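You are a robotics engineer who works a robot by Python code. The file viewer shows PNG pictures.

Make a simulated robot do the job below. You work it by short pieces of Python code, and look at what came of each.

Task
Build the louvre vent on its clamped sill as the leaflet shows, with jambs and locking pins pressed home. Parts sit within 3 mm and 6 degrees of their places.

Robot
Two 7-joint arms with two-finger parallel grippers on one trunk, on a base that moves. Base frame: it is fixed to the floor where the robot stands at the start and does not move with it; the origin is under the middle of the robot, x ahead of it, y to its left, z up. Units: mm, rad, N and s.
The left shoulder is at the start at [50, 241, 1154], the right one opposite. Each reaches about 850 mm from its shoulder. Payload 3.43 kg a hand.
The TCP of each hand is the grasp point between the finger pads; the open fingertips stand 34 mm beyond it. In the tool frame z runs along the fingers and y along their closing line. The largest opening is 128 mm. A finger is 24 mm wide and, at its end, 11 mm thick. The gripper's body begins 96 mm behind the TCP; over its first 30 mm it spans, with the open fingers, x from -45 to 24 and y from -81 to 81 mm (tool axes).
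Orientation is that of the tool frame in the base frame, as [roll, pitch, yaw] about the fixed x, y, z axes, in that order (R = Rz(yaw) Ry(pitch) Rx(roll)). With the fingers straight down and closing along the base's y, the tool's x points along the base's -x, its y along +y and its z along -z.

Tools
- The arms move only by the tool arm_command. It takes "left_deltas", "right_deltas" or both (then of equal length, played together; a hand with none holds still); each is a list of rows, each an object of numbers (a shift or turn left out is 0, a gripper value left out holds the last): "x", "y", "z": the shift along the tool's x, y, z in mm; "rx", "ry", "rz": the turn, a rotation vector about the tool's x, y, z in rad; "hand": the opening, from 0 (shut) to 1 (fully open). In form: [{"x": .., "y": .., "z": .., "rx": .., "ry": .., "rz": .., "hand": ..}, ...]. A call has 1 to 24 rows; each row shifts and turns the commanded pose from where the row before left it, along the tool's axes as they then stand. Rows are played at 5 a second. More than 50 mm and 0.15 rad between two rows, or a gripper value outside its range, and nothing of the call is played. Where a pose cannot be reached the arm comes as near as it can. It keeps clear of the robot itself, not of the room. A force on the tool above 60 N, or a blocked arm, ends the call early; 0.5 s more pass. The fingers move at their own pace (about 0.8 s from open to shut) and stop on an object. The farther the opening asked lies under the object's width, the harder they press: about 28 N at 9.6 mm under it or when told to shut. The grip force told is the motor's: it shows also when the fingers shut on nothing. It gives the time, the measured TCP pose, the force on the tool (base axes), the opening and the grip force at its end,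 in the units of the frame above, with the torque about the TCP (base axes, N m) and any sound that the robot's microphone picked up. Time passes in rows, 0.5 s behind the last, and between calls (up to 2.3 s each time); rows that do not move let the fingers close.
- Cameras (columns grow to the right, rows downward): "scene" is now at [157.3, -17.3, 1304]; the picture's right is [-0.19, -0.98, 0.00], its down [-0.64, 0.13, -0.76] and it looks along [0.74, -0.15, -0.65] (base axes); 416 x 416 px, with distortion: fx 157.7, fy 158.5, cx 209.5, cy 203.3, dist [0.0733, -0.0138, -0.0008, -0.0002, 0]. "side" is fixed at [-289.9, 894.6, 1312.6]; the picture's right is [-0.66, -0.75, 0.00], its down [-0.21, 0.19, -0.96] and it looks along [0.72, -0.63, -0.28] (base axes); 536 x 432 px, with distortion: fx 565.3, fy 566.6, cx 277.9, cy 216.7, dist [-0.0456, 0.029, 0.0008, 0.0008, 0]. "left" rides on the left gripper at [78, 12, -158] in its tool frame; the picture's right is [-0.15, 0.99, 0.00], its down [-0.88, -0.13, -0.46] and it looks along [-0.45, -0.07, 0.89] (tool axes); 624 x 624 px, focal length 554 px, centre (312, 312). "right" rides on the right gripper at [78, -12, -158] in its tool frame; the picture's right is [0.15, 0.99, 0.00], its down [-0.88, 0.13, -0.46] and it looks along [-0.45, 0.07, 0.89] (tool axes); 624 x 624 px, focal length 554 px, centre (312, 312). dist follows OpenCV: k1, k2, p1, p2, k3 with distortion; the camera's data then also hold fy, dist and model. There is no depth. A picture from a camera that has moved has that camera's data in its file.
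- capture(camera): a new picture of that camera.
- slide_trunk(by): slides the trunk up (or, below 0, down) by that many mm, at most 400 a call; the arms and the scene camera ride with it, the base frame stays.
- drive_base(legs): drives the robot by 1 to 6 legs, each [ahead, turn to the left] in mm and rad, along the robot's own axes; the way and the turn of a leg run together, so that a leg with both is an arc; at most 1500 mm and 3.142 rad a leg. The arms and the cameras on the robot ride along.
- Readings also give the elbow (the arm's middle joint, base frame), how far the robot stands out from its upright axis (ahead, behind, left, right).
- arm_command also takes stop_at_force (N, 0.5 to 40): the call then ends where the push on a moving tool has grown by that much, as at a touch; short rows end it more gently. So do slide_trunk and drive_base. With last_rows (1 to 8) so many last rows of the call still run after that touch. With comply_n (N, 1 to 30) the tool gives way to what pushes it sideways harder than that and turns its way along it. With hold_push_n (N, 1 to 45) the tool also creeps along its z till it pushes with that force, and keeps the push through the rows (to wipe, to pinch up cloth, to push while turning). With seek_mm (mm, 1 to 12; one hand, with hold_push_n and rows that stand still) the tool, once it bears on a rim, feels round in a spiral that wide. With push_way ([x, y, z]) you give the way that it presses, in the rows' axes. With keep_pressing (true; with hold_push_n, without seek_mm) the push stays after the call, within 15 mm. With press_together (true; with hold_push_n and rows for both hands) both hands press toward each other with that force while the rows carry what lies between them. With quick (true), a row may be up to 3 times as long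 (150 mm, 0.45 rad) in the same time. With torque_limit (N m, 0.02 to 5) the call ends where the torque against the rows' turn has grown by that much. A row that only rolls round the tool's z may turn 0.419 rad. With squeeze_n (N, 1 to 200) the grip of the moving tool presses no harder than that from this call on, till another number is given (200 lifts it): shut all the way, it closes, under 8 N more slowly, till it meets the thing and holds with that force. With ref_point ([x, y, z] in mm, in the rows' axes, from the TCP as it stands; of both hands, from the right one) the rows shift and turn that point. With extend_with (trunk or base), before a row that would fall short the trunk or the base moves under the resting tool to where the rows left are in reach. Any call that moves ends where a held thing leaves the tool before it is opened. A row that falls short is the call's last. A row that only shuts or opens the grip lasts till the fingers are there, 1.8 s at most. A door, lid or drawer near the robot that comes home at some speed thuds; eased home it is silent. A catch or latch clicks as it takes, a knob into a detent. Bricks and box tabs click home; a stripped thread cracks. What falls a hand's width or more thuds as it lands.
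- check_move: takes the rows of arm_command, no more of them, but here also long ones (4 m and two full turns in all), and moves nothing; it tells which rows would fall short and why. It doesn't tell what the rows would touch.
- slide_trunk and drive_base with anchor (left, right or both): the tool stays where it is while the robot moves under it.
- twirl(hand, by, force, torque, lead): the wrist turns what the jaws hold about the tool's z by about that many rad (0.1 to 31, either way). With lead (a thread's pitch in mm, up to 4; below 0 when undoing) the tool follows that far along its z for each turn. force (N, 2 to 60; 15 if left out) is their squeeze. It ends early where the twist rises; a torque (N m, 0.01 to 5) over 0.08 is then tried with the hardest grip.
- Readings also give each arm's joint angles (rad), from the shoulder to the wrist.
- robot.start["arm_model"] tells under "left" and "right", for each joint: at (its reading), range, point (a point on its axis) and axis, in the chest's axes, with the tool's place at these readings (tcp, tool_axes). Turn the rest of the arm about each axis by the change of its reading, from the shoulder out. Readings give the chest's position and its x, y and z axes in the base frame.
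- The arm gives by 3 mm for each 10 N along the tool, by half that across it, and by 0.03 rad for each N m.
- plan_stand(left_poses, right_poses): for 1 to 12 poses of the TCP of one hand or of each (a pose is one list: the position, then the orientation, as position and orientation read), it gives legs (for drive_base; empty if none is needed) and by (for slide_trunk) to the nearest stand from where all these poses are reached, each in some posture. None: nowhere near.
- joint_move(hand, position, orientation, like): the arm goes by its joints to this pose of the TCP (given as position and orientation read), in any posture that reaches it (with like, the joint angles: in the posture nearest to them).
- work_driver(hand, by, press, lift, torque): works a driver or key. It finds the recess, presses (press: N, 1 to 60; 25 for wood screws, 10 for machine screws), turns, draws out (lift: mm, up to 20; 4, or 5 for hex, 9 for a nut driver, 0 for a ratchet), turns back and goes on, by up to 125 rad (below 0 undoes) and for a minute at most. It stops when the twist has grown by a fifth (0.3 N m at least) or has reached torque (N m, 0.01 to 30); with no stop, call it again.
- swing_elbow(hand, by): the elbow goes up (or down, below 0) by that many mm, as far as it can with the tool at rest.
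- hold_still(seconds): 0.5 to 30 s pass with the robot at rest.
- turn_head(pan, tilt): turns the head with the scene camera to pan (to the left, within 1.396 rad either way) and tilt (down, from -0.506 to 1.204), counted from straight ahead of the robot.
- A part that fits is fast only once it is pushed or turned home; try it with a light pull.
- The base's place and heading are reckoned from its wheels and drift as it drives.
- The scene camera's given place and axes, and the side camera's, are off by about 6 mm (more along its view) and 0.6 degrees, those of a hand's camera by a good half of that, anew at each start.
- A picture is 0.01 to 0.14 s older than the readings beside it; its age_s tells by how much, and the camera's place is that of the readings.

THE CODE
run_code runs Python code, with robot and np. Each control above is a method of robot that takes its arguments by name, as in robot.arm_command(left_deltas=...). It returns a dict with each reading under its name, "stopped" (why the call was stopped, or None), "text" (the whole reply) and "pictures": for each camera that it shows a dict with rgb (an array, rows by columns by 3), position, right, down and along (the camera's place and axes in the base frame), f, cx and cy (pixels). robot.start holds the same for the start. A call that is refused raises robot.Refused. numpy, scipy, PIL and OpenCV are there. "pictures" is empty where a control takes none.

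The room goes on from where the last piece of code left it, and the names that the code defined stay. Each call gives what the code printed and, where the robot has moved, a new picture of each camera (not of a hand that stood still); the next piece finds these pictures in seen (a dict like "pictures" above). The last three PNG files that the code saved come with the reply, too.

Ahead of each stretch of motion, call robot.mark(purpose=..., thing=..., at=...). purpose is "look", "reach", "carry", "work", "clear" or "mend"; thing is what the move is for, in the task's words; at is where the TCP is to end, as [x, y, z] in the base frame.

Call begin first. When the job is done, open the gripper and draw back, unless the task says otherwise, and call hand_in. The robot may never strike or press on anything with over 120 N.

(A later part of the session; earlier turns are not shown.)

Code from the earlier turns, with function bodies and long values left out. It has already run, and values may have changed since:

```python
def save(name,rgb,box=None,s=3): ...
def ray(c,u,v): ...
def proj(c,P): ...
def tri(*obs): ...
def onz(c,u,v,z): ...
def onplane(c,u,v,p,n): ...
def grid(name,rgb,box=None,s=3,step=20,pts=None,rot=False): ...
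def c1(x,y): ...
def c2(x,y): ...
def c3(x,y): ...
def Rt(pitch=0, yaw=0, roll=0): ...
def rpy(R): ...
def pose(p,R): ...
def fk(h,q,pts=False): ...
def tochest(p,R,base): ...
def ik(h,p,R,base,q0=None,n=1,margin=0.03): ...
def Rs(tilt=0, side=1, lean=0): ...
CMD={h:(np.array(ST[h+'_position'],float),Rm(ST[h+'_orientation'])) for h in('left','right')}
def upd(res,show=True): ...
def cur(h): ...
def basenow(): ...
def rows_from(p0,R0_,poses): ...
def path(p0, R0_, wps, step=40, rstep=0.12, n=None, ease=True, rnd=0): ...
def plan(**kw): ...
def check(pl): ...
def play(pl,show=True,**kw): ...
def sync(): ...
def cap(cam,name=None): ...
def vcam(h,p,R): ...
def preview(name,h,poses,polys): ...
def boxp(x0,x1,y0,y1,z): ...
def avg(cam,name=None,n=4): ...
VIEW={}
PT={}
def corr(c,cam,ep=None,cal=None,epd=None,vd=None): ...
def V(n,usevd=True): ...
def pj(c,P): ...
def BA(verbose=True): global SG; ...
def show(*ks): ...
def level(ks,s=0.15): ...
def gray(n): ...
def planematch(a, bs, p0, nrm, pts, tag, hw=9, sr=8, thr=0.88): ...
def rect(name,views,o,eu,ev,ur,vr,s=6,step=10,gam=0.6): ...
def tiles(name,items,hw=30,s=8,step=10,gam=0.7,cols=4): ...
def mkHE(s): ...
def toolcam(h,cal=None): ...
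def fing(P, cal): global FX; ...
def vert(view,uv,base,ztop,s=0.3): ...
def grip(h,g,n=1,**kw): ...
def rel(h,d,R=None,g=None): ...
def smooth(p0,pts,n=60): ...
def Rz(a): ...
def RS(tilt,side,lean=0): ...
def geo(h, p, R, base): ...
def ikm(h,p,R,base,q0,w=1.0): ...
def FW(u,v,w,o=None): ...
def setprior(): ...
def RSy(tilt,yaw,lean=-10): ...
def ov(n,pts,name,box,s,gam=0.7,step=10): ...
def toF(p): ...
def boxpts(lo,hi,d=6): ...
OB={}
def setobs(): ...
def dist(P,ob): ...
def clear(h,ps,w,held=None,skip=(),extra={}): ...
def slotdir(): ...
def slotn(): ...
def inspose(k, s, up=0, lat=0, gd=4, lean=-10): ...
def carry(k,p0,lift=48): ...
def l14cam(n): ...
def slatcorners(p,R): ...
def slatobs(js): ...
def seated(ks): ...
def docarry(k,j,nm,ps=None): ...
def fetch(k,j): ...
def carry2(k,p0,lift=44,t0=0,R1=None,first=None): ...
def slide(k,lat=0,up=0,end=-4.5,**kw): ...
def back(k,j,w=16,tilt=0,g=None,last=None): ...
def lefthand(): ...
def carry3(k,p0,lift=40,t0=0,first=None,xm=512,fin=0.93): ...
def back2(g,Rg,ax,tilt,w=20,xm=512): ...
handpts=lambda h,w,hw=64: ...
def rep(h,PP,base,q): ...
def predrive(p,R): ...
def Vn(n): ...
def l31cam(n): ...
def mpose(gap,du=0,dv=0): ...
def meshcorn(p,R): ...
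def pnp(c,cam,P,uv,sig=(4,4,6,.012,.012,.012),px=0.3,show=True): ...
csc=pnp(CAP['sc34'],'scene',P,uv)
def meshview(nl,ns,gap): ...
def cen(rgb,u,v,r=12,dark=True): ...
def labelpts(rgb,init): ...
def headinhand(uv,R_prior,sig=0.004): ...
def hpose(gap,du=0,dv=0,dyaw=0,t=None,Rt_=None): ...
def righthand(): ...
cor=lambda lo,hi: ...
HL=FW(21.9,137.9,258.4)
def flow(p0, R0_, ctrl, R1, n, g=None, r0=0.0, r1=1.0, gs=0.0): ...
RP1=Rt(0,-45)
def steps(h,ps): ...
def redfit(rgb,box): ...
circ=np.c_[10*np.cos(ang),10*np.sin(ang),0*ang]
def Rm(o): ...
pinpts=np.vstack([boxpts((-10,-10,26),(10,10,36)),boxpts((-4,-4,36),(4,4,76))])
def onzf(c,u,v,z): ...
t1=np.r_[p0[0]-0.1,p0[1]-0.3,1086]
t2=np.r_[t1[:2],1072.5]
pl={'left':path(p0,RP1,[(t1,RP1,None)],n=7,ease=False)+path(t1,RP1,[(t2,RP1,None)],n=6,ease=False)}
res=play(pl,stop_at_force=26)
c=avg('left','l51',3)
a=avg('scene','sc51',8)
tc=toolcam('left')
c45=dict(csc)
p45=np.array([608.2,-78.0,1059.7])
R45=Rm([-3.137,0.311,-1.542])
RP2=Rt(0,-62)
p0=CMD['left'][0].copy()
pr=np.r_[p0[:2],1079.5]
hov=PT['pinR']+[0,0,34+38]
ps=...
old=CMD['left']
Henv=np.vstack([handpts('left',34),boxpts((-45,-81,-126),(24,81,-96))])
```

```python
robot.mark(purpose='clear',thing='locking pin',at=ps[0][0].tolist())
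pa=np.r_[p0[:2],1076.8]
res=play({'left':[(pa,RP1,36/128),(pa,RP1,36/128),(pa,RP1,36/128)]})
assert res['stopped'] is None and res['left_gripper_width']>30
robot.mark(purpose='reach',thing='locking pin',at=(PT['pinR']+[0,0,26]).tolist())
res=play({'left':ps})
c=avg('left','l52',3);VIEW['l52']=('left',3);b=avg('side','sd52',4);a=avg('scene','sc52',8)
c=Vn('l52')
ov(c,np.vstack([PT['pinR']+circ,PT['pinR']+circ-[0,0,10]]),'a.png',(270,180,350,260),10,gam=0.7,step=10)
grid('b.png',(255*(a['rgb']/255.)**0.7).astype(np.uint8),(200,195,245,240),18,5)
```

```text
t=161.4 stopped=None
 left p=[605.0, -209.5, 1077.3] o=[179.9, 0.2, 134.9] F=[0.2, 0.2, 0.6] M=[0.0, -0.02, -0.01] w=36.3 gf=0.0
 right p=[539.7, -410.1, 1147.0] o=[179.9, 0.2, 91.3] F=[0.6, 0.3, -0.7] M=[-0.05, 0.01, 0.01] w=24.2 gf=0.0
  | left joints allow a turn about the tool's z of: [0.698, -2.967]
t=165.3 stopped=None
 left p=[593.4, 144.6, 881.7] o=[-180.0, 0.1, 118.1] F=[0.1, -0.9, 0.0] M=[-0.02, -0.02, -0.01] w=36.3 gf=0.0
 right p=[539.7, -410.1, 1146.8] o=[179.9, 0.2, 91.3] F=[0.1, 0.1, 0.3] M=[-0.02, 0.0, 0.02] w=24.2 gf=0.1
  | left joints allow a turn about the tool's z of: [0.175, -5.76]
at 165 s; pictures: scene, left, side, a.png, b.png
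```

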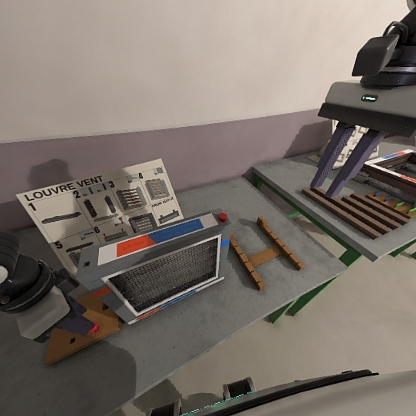

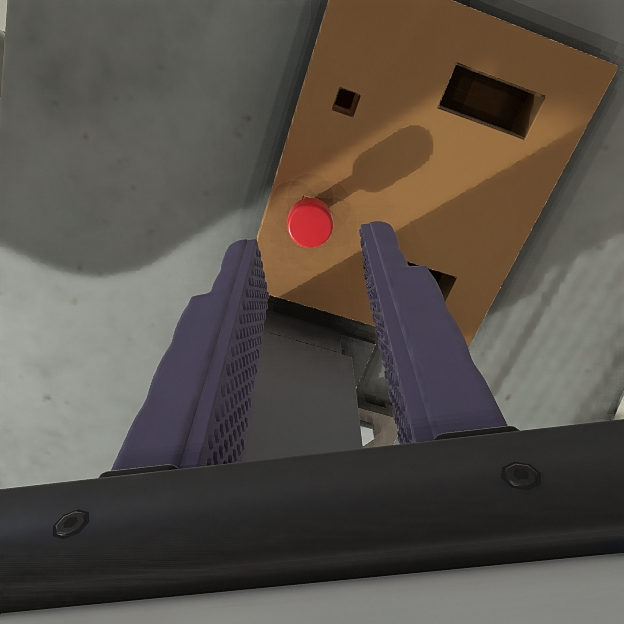

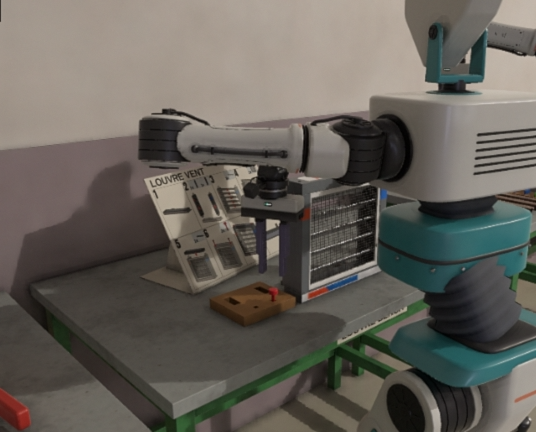

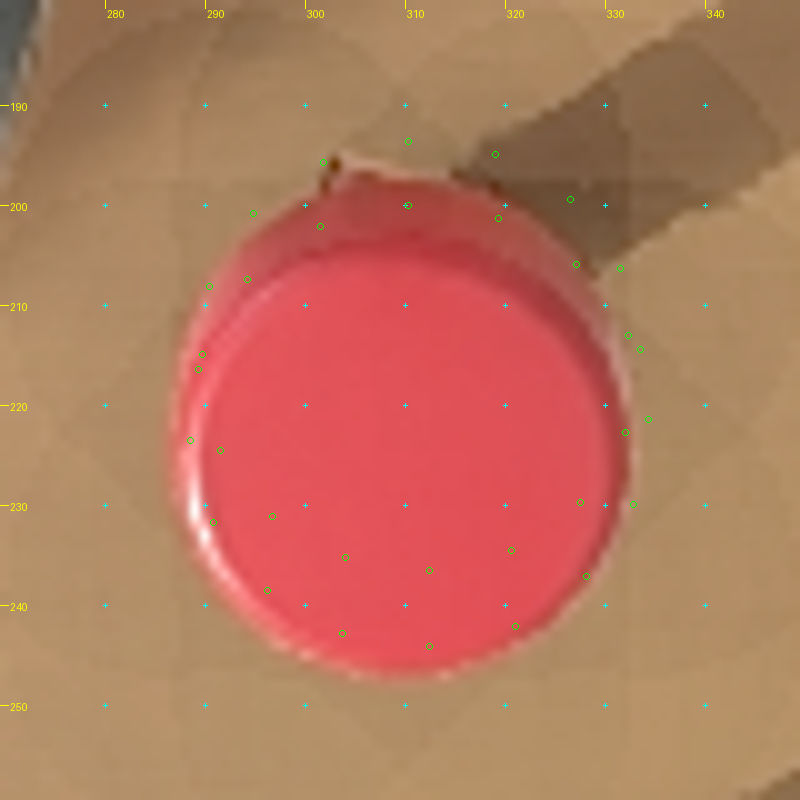

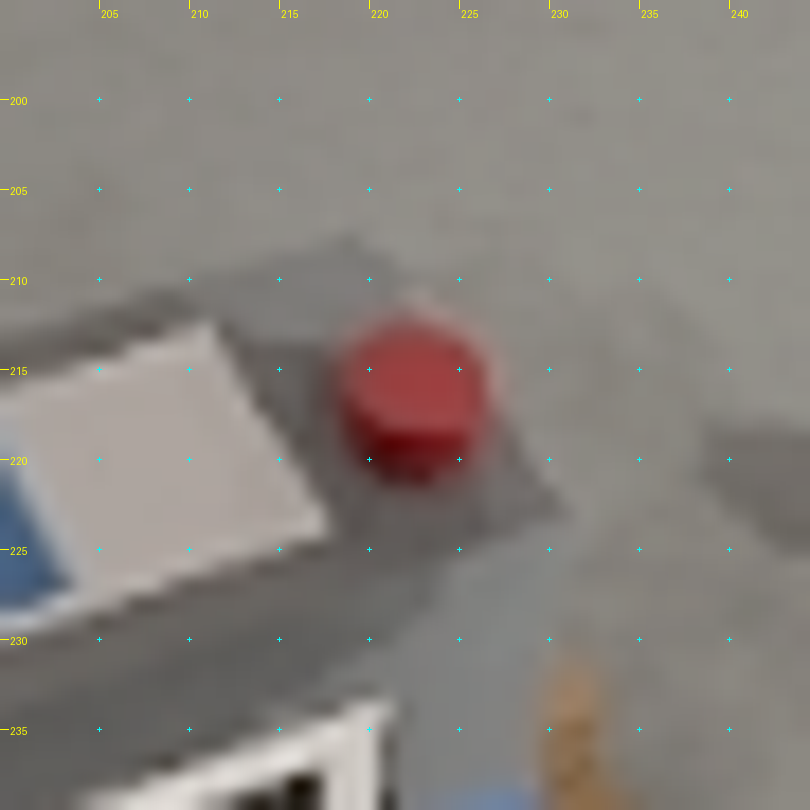

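```python
tc=toolcam('left')
e=onzf(tc,309.6,225.5,71.5);e1=onzf(tc,312.2,226.3,72.4);print(e.round(2),e1.round(2))
d=RP2@np.r_[e[0]-0.2,e[1]+0.2,0]
tgt=np.r_[(CMD['left'][0]+d)[:2],837.3];print(d,tgt)
robot.mark(purpose='reach',thing='locking pin',at=tgt.tolist())
res=play(plan(left=[(tgt,RP2,34/128)],n=5),stop_at_force=6)
c=avg('left','l53',3);VIEW['l53']=('left',3);b=avg('side','sd53',8)
tc=toolcam('left');tc['rgb']=c['rgb']
pts=np.vstack([circ+[0,0,26],circ+[0,0,36],[[0,17,34],[0,-17,34]]])
ov(tc,pts,'a.png',(230,190,400,320),6,gam=0.7,step=10)
grid('b.png',(255*(b['rgb']/255.)**0.7).astype(np.uint8),(240,260,310,310),14,5)
```

```text
[ 1.41 -0.92 71.5 ] [ 0.59  0.11 72.4 ]
[-1.19723915  0.72825633  0.        ] [590.15656381 145.62932392 837.3       ]
t=167.6 stopped=None
 left p=[590.4, 146.0, 838.5] o=[-180.0, 0.1, 118.1] F=[-0.1, -0.1, 0.3] M=[0.01, 0.02, 0.0] w=34.2 gf=0.0
 right p=[539.7, -410.1, 1146.8] o=[179.9, 0.2, 91.3] F=[0.0, 0.0, 0.4] M=[-0.01, -0.02, 0.0] w=24.2 gf=0.0
  | left joints allow a turn about the tool's z of: [0.175, -5.76]
at 168 s; pictures: scene, left, side, a.png, b.png
```

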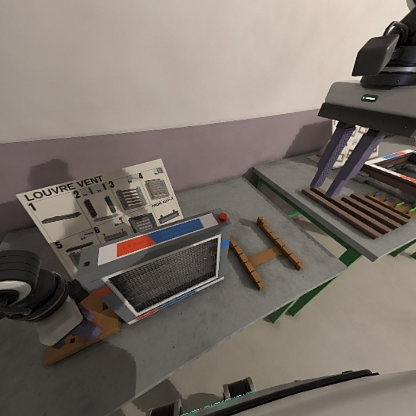

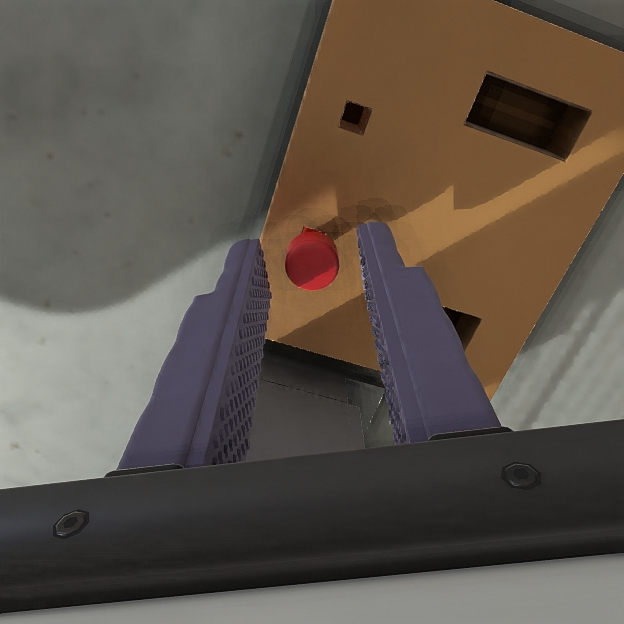

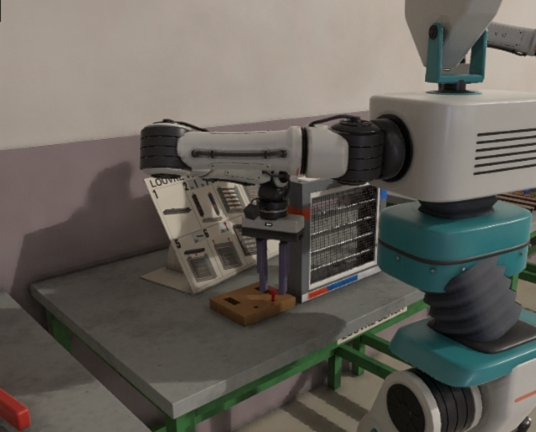

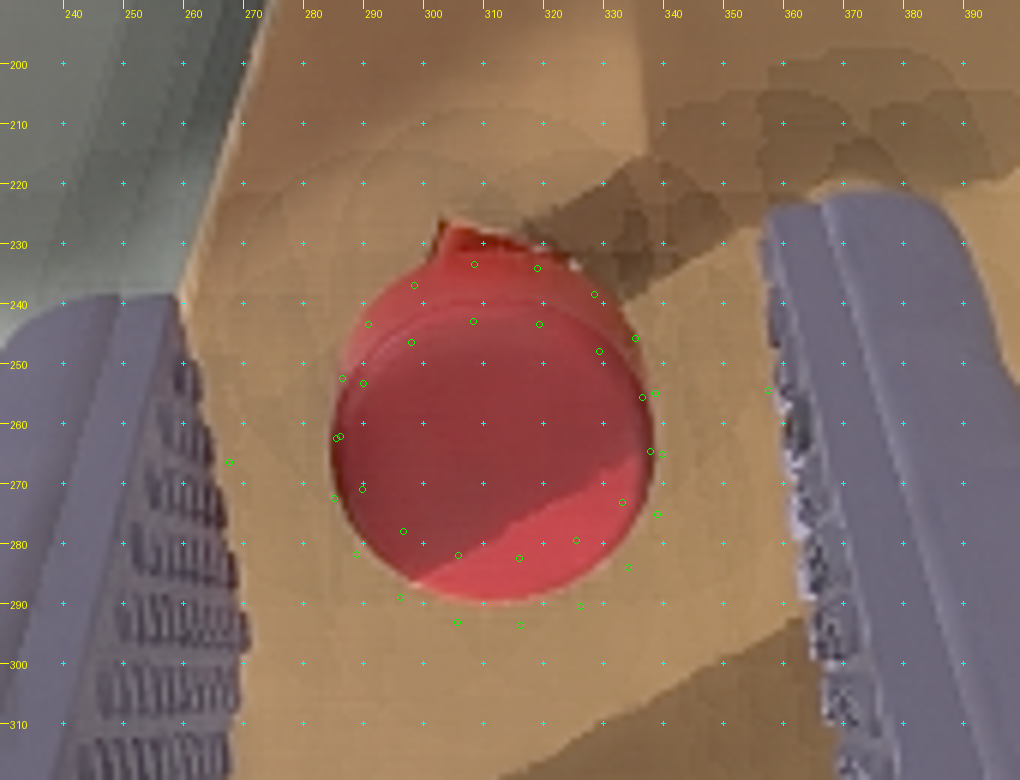

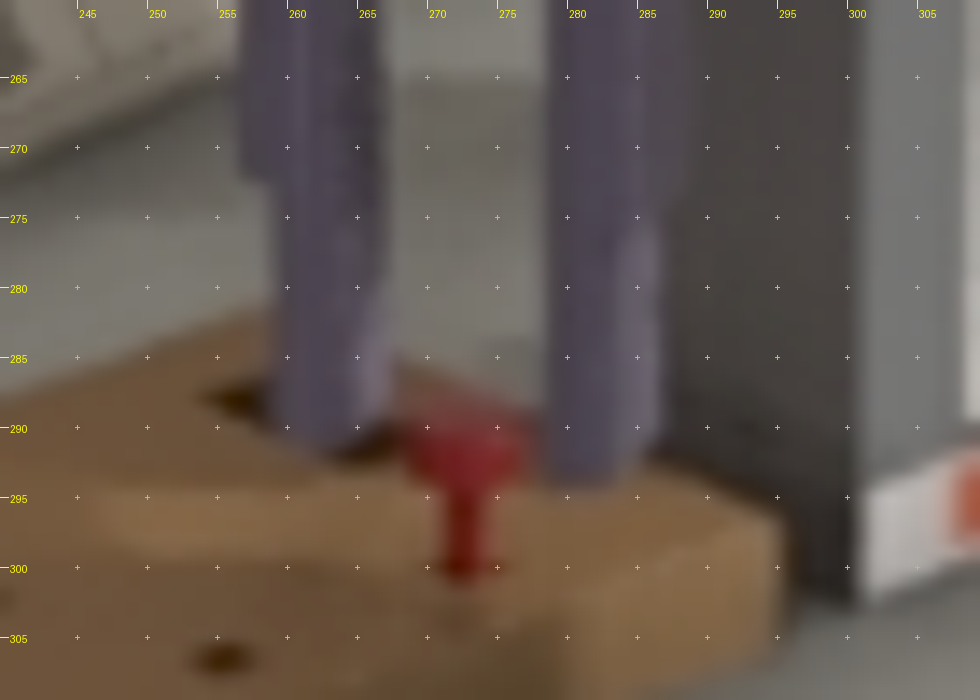

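```python
robot.mark(purpose='reach',thing='locking pin',at=(CMD['left'][0]+[0,0,-2.3]).tolist())
pg=CMD['left'][0]+[-0.2,0.3,-2.3]
res=play({'left':[(pg,RP2,28/128)]+[(pg,RP2,0.0)]*3})
c=avg('left','l54',3);b=avg('side','sd54',8)
tc=toolcam('left');tc['rgb']=c['rgb']
ov(tc,np.vstack([circ+[0,0,26],circ+[0,0,36]]),'a.png',(230,190,400,320),6,gam=0.7,step=10)
grid('b.png',(255*(b['rgb']/255.)**0.7).astype(np.uint8),(240,260,310,310),14,5)
p0=CMD['left'][0].copy()
hov=HL+[0,0.5,75+12]
pa=p0+[0,0,8];pb=p0+[0,0,26]
ps=[(pa,RP2,None),(pb,RP2,None)]+flow(pb,RP2,[p0+[0,2,130],p0+[0,4,280],np.r_[p0[0],p0[1]-5,1150],np.r_[hov[0],hov[1]+20,1152],np.r_[hov[0],hov[1],1146],hov],RP2,12)
ps[2]=(ps[2][0]+[0,0,6],RP2,None)
steps('left',ps);print([p.round().tolist() for p,R,g in ps])
print([round(dist(pinpts@R.T+p,OB['frame'])) for p,R,g in ps])
check({'left':ps})
```

```text
t=168.8 stopped=None
 left p=[590.7, 146.2, 836.6] o=[-179.9, 0.1, 118.1] F=[-0.1, -0.8, 0.4] M=[-0.09, 0.02, 0.02] w=18.1 gf=28.0
 right p=[539.7, -410.1, 1146.7] o=[179.9, 0.2, 91.3] F=[0.2, 0.5, -1.1] M=[-0.02, 0.04, 0.0] w=24.2 gf=0.1
  | left joints allow a turn about the tool's z of: [0.175, -5.76]
max step 33.6 0.000 n=14
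[[590.0, 146.0, 843.0], [590.0, 146.0, 861.0], [590.0, 146.0, 884.0], [590.0, 147.0, 911.0], [590.0, 147.0, 945.0], [590.0, 148.0, 979.0], [590.0, 148.0, 1012.0], [590.0, 148.0, 1046.0], [590.0, 148.0, 1079.0], [590.0, 146.0, 1113.0], [591.0, 135.0, 1143.0], [594.0, 103.0, 1151.0], [596.0, 70.0, 1146.0], [597.0, 63.0, 1131.0]]
[58, 58, 58, 59, 60, 60, 60, 60, 60, 67, 60, 38, 25, 11]
every row is in reach
at 169 s; pictures: scene, left, side, a.png, b.png
```

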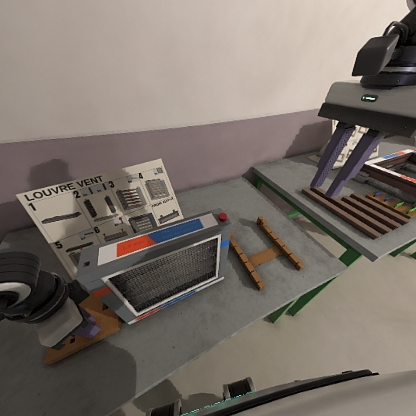

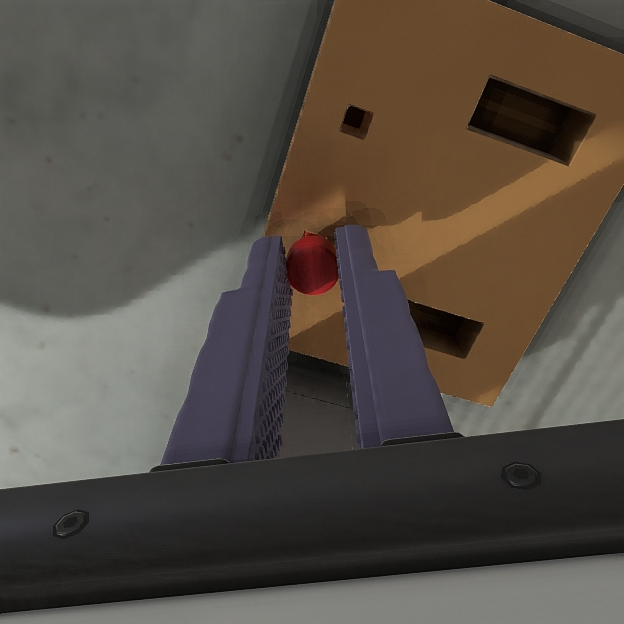

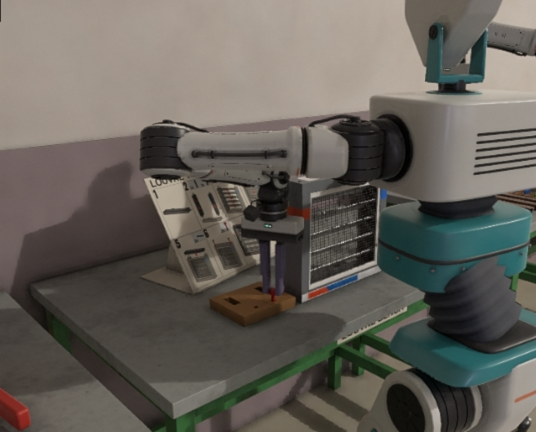

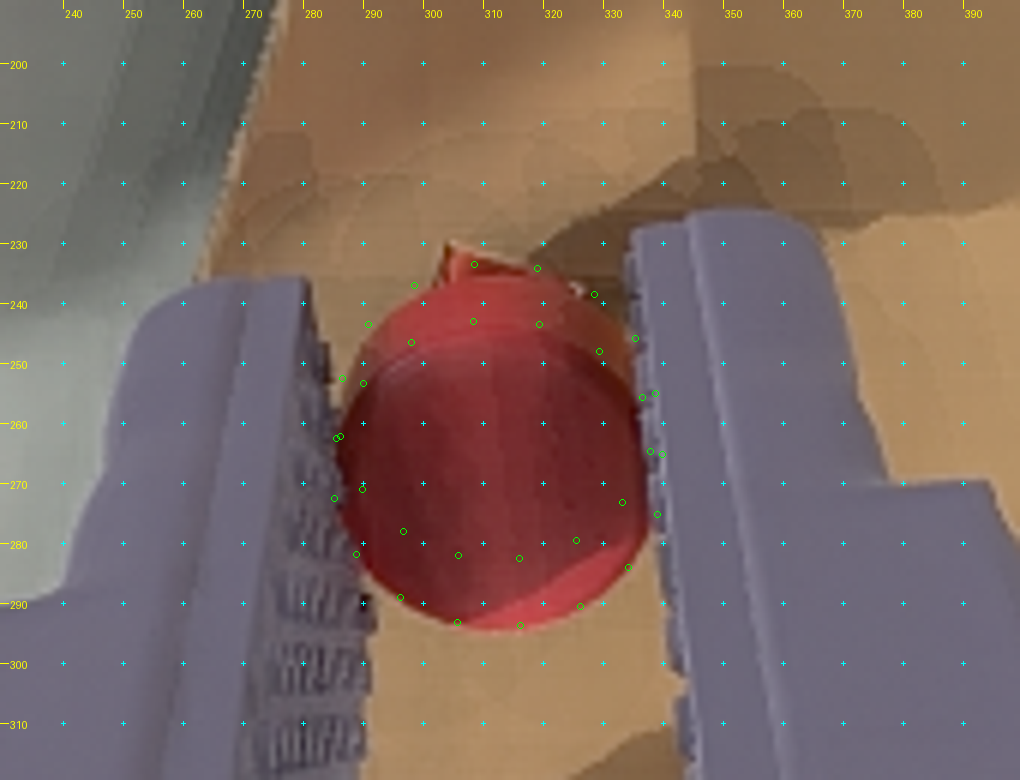

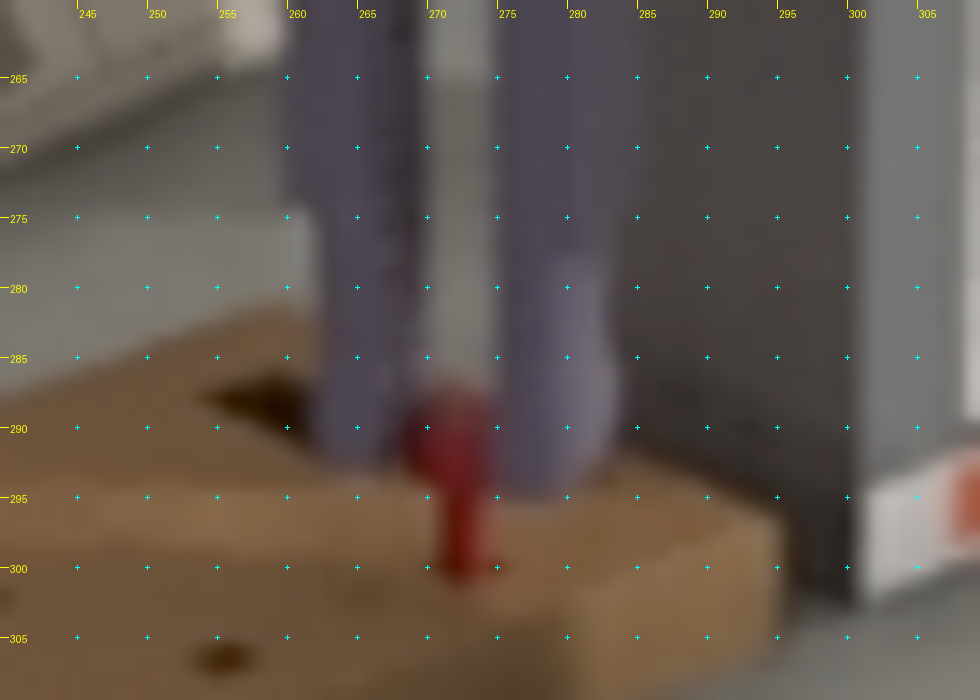

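```python
robot.mark(purpose='carry',thing='locking pin',at=(HL+[0,0,34]).tolist())
res=play({'left':ps})
c=avg('left','l55',3);VIEW['l55']=('left',3);a=avg('scene','sc55',8);b=avg('side','sd55',4)
tc=toolcam('left');tc['rgb']=c['rgb']
ov(tc,[[0.27,-1.04,71]],'a.png',(260,180,370,300),8,gam=0.7,step=10)
grid('b.png',(255*(a['rgb']/255.)**0.7).astype(np.uint8),(45,215,115,285),12,5)
grid('c.png',(255*(b['rgb']/255.)**0.7).astype(np.uint8),(275,140,325,200),12,5)
```

```text
t=172.1 stopped=None
 left p=[596.5, 64.3, 1131.1] o=[-180.0, 0.1, 118.1] F=[-0.3, 0.1, 0.3] M=[0.01, -0.02, -0.01] w=18.1 gf=27.8
 right p=[539.6, -410.0, 1146.7] o=[179.9, 0.3, 91.3] F=[1.5, -0.8, -0.6] M=[-0.03, 0.0, -0.01] w=24.2 gf=0.0
  | left joints allow a turn about the tool's z of: [0.349, -6.283]
at 172 s; pictures: scene, left, side, a.png, b.png, c.png
```

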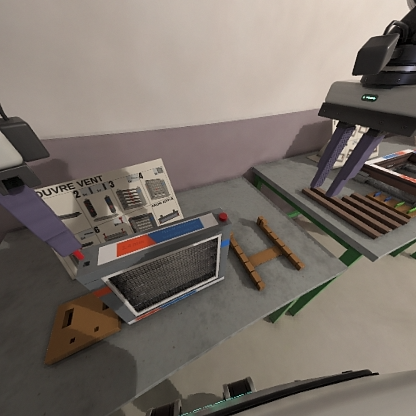

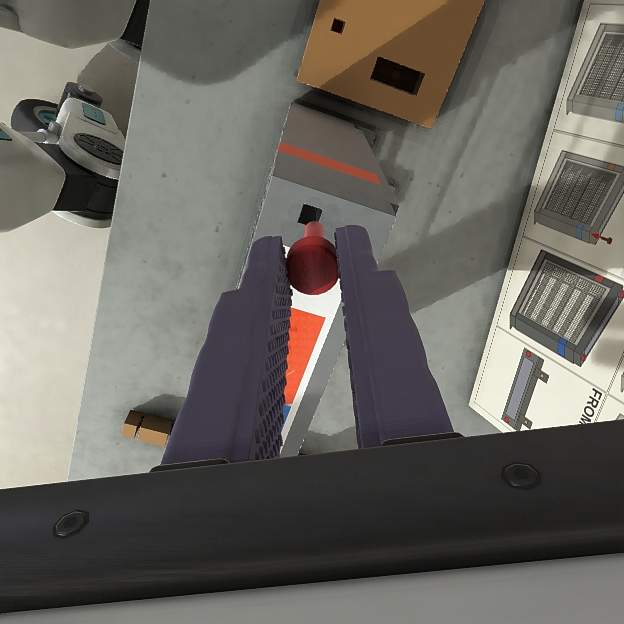

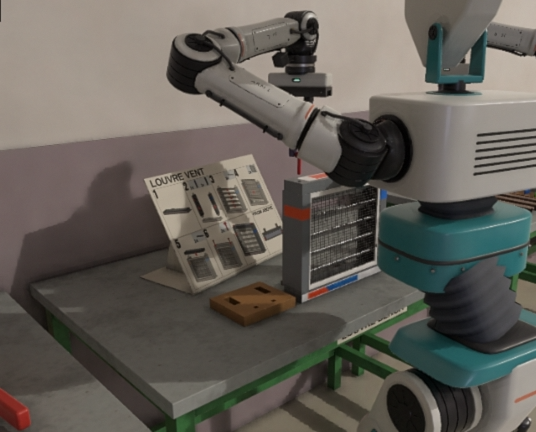

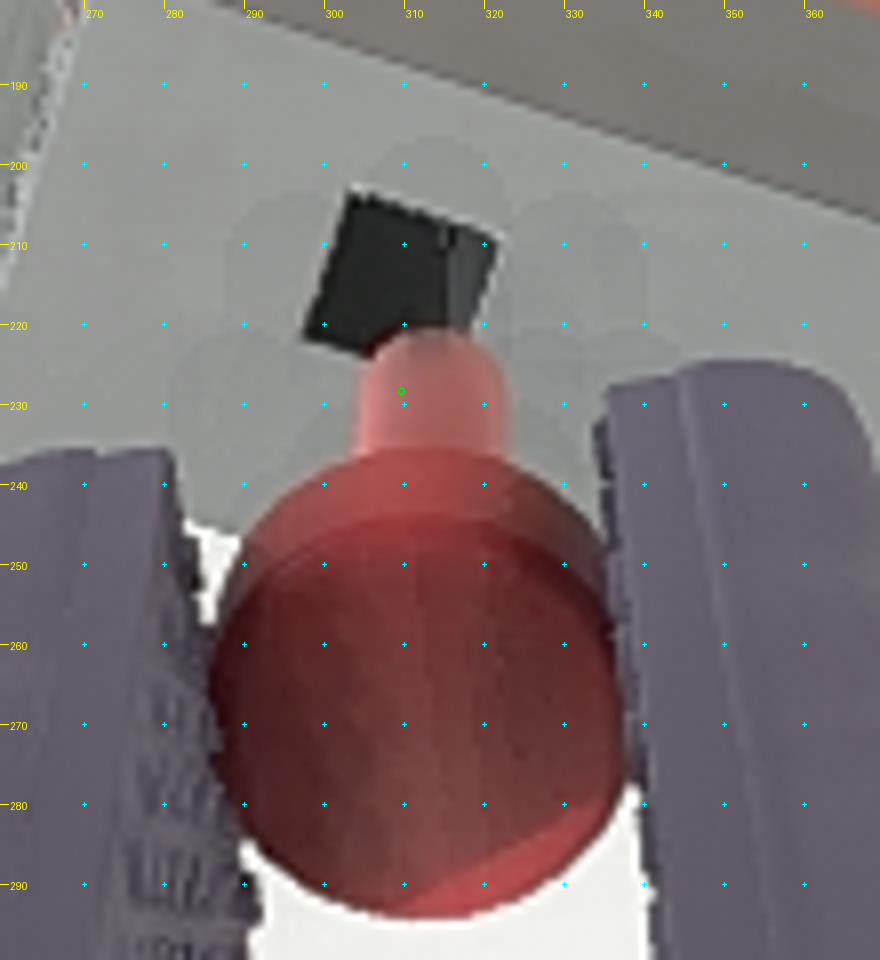

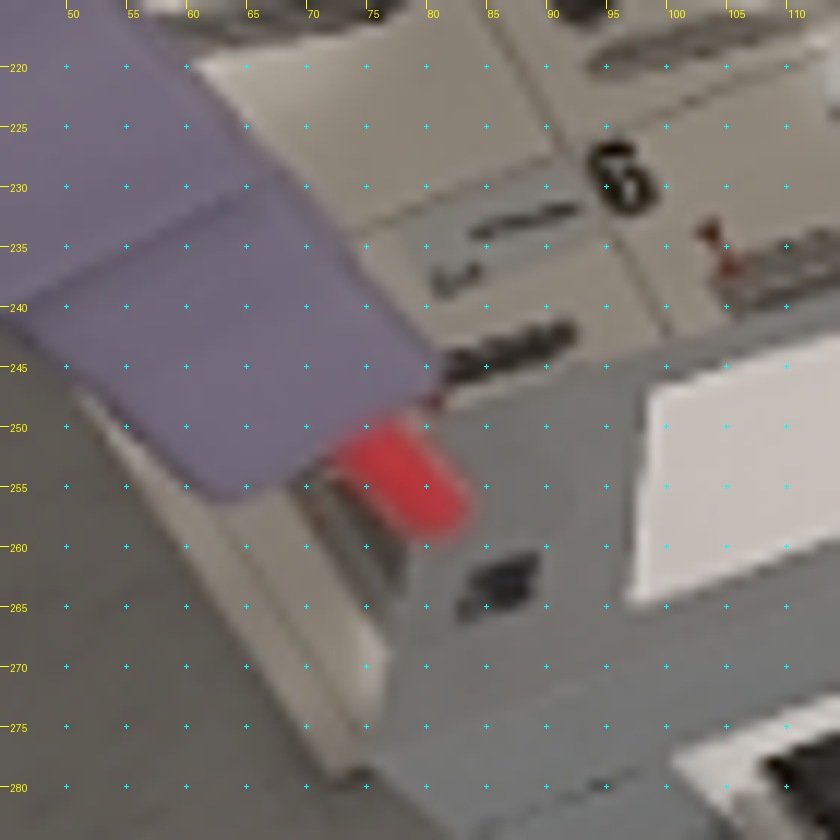

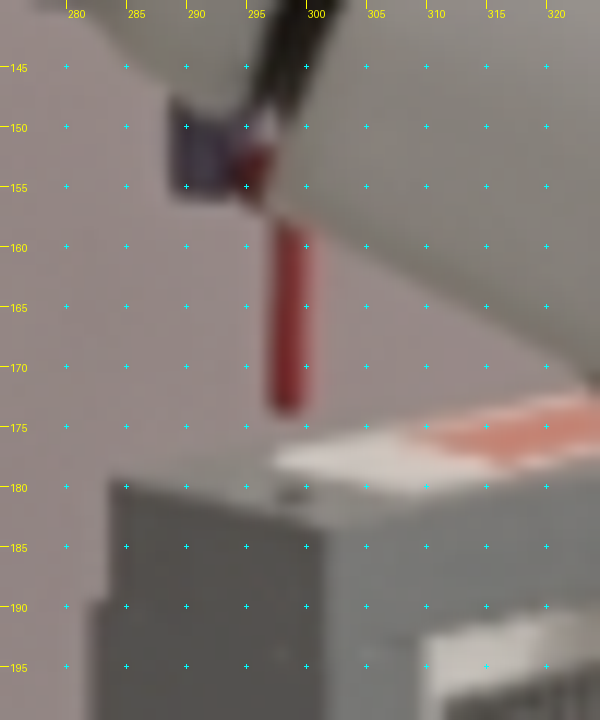

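```python
hT=onzf(tc,309.65,215.5,88.3);tT=onzf(tc,313.5,229.5,70.3);print(hT.round(2),tT.round(2))
d=RP2@np.r_[(hT-tT)[:2]*0.9,0];print(d)
robot.mark(purpose='carry',thing='locking pin',at=np.r_[(CMD['left'][0]+d)[:2],1077.5].tolist())
res=play(plan(left=[rel('left',d+[0,0,-10])],n=2))
c=avg('left','l56',3);b=avg('side','sd56',4)
tc=toolcam('left');tc['rgb']=c['rgb']
ov(tc,[tT,np.r_[tT[:2],78.3]],'a.png',(270,190,360,270),9,gam=0.7,step=10)
grid('c.png',(255*(b['rgb']/255.)**0.7).astype(np.uint8),(280,150,320,195),14,5)
```

```text
[ 0.64 -1.03 88.3 ] [-0.23  0.55 70.3 ]
[-1.62358849  0.02086741  0.        ]
t=172.9 stopped=None
 left p=[595.2, 63.3, 1122.3] o=[-180.0, 0.0, 118.1] F=[0.0, 0.2, 0.8] M=[0.0, 0.01, 0.01] w=18.1 gf=27.7
 right p=[539.7, -410.1, 1146.8] o=[179.9, 0.2, 91.3] F=[0.3, 0.2, 0.5] M=[-0.01, 0.0, 0.0] w=24.2 gf=0.0
  | left joints allow a turn about the tool's z of: [0.349, -6.283]
at 173 s; pictures: scene, left, side, a.png, c.png
```

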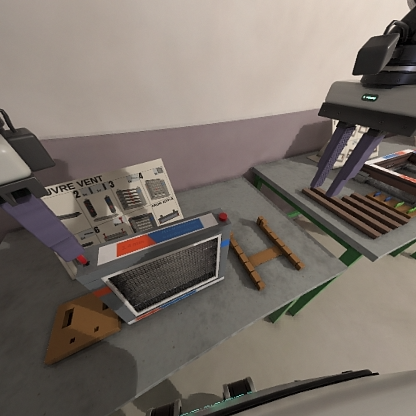

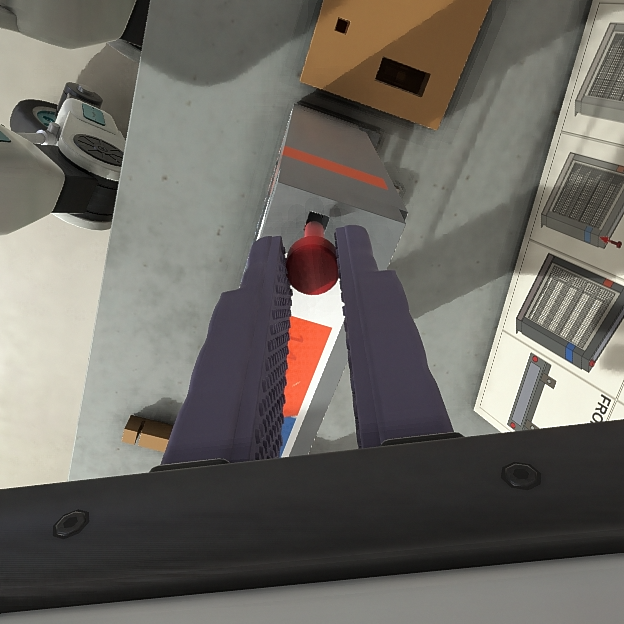

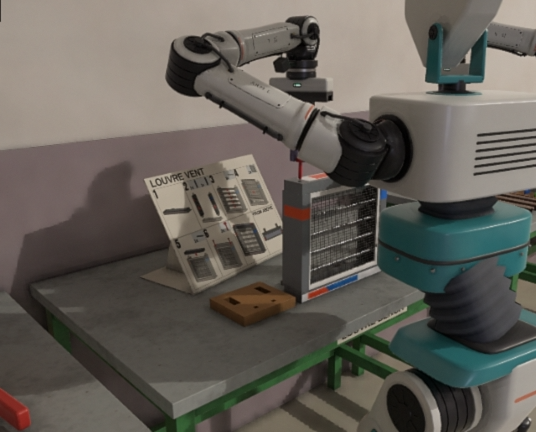

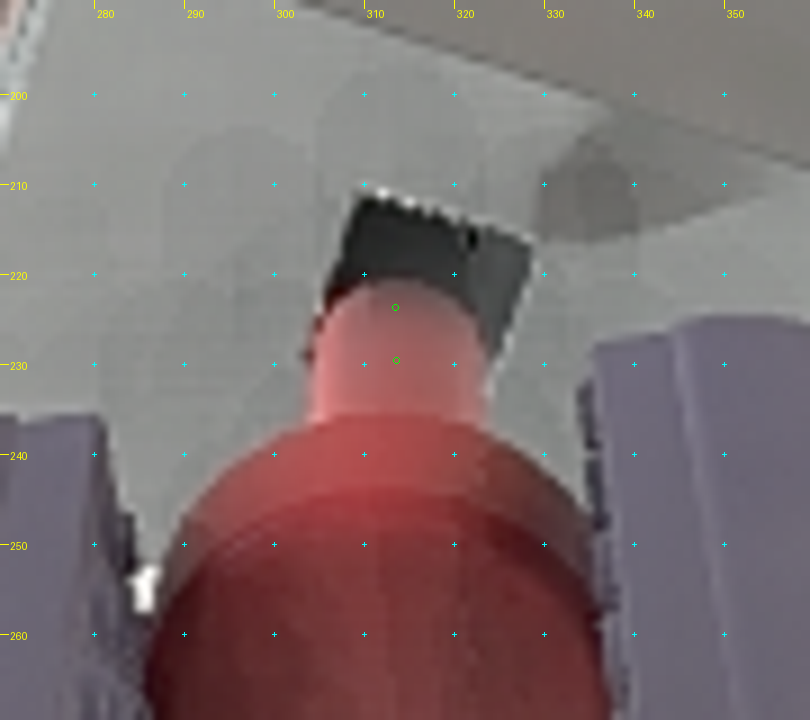

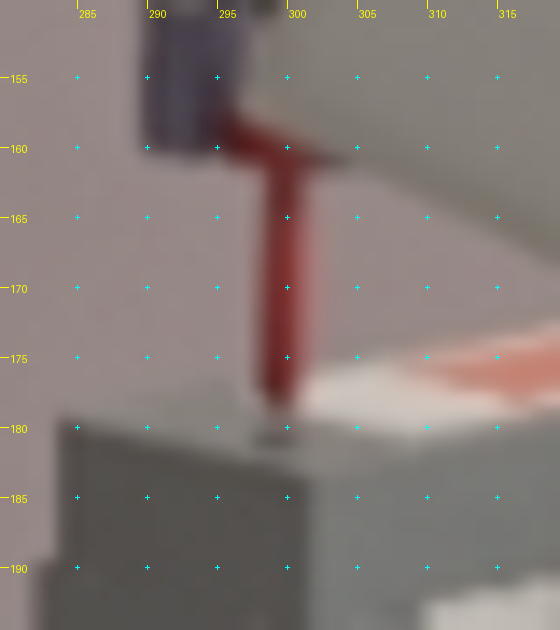

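```python
p0=CMD['left'][0].copy();print(p0)
t0=p0+RP2@[0,0.9,3];t1=np.r_[(p0+RP2@[0,1.2,0])[:2],1086];t2=np.r_[t1[:2],1072.0]
robot.mark(purpose='work',thing='locking pin',at=[t1[0],t1[1],1077.5])
pl={'left':[(t0,RP2,None)]+path(t0,RP2,[(t1,RP2,None)],n=7,ease=False)+path(t1,RP2,[(t2,RP2,None)],n=6,ease=False)}
res=play(pl,stop_at_force=26)
c=avg('left','l57',3);a=avg('scene','sc57',8);b=avg('side','sd57',8)
tc=toolcam('left');tc['rgb']=c['rgb']
ov(tc,np.vstack([circ+[0,0,26],circ+[0,0,36]]),'a.png',(240,190,390,320),6,gam=0.7,step=10)
grid('c.png',(255*(b['rgb']/255.)**0.7).astype(np.uint8),(280,155,320,200),14,5)
```

```text
[ 594.98091012   63.05548322 1121.46798423]
t=175.9 stopped=None
 left p=[595.2, 64.1, 1078.2] o=[180.0, 0.3, 118.1] F=[-0.4, 0.7, 13.8] M=[-0.01, 0.09, -0.02] w=18.1 gf=28.3
 right p=[539.4, -412.0, 1147.3] o=[179.9, 0.2, 91.3] F=[-0.4, -0.4, -0.1] M=[-0.01, 0.01, 0.01] w=24.2 gf=0.1
  | left joints allow a turn about the tool's z of: [0.349, -6.109]
  | heard: snap
at 176 s; pictures: scene, left, side, a.png, c.png
```

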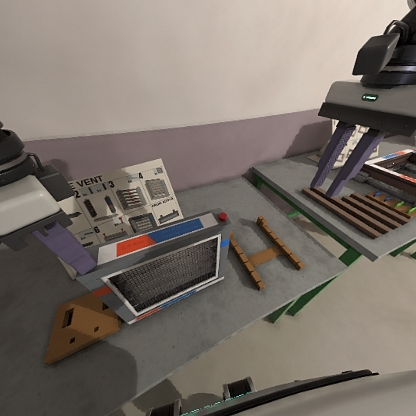

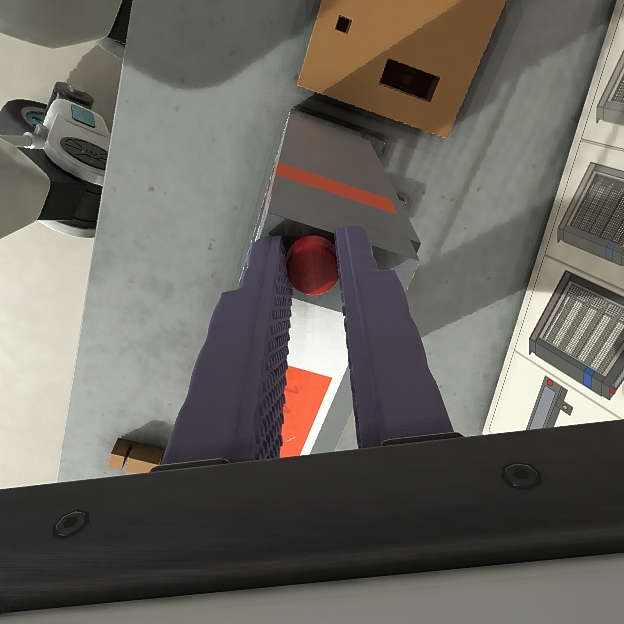

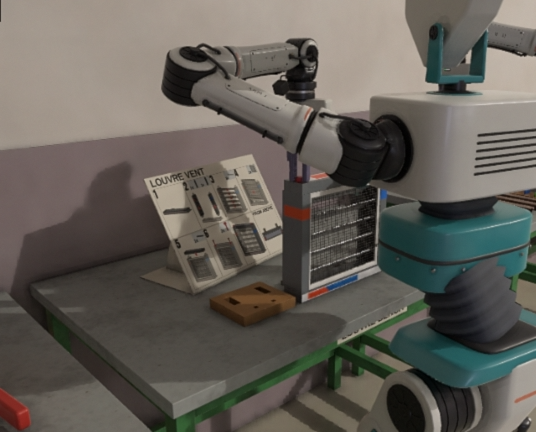

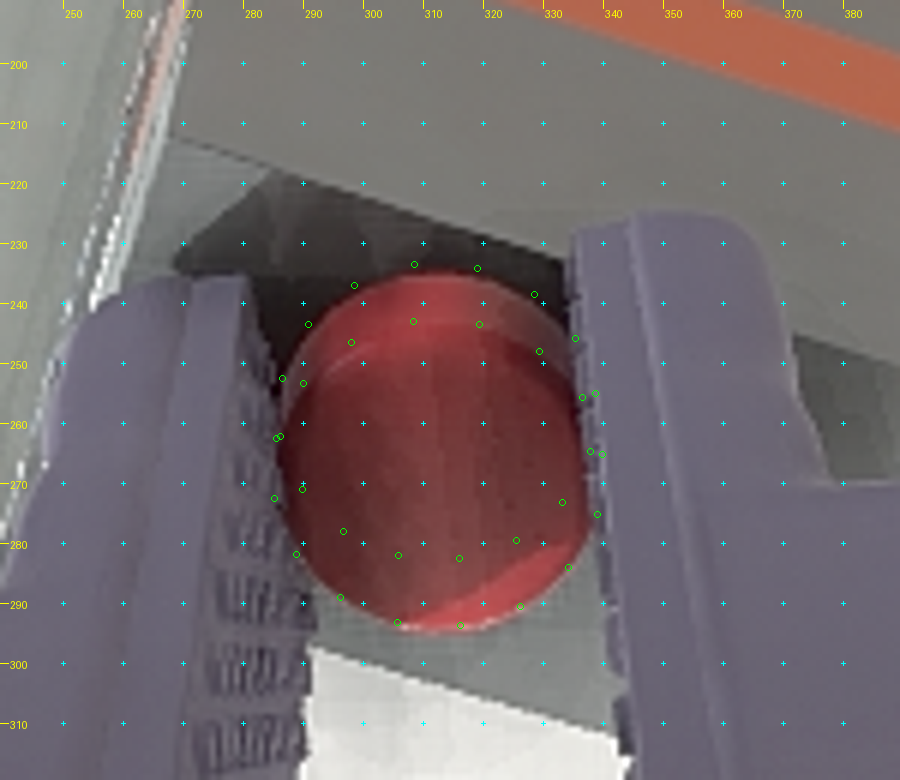

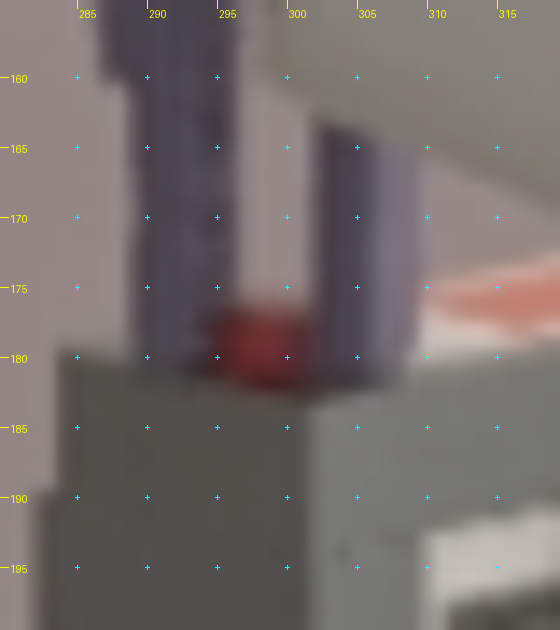

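```python
p0=CMD['left'][0].copy();pa=np.r_[p0[:2],1076.8]
end=np.array([550,190,1150.])
robot.mark(purpose='clear',thing='locking pin',at=end.tolist())
res=play({'left':[(pa,RP2,40/128)]*3})
assert res['stopped'] is None and res['left_gripper_width']>33
ps=flow(pa,RP2,[pa+[0,0,45],pa+[-5,15,65],end],Rt(0,-45),7,g=1.0,r0=0.25,gs=0.3)
steps('left',ps)
res=play({'left':ps,'right':[(CMD['right'][0],CMD['right'][1],1.0)]*len(ps)})
a=avg('scene','sc58',8);b=avg('side','sd58',8);c=avg('left','l58',2)
grid('a.png',(255*(a['rgb']/255.)**0.7).astype(np.uint8),(35,195,255,375),6,0)
grid('b.png',(255*(b['rgb']/255.)**0.7).astype(np.uint8),(200,150,400,335),6,0)
```

```text
t=176.6 stopped=None
 left p=[596.5, 65.0, 1076.4] o=[180.0, 0.3, 118.1] F=[0.2, 0.0, -0.4] M=[-0.01, 0.02, -0.01] w=40.0 gf=0.0
 right p=[541.5, -411.0, 1146.1] o=[179.9, 0.2, 91.3] F=[0.6, -0.4, 0.0] M=[0.03, 0.0, -0.01] w=24.2 gf=0.2
  | left joints allow a turn about the tool's z of: [0.349, -6.109]
max step 28.9 0.066 n=7
t=178.4 stopped=None
 left p=[551.3, 188.4, 1149.9] o=[-180.0, 0.2, 134.9] F=[0.6, -0.5, 0.5] M=[0.02, -0.01, -0.02] w=127.9 gf=0.1
 right p=[541.4, -411.2, 1145.7] o=[180.0, 0.1, 91.4] F=[0.1, 0.5, 0.4] M=[0.0, 0.03, 0.0] w=127.9 gf=0.1
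  | left joints allow a turn about the tool's z of: [0.349, -5.76]
  | right joints allow a turn about the tool's z of: [4.189, -1.92]
at 178 s; pictures: scene, right, left, side, a.png, b.png
```

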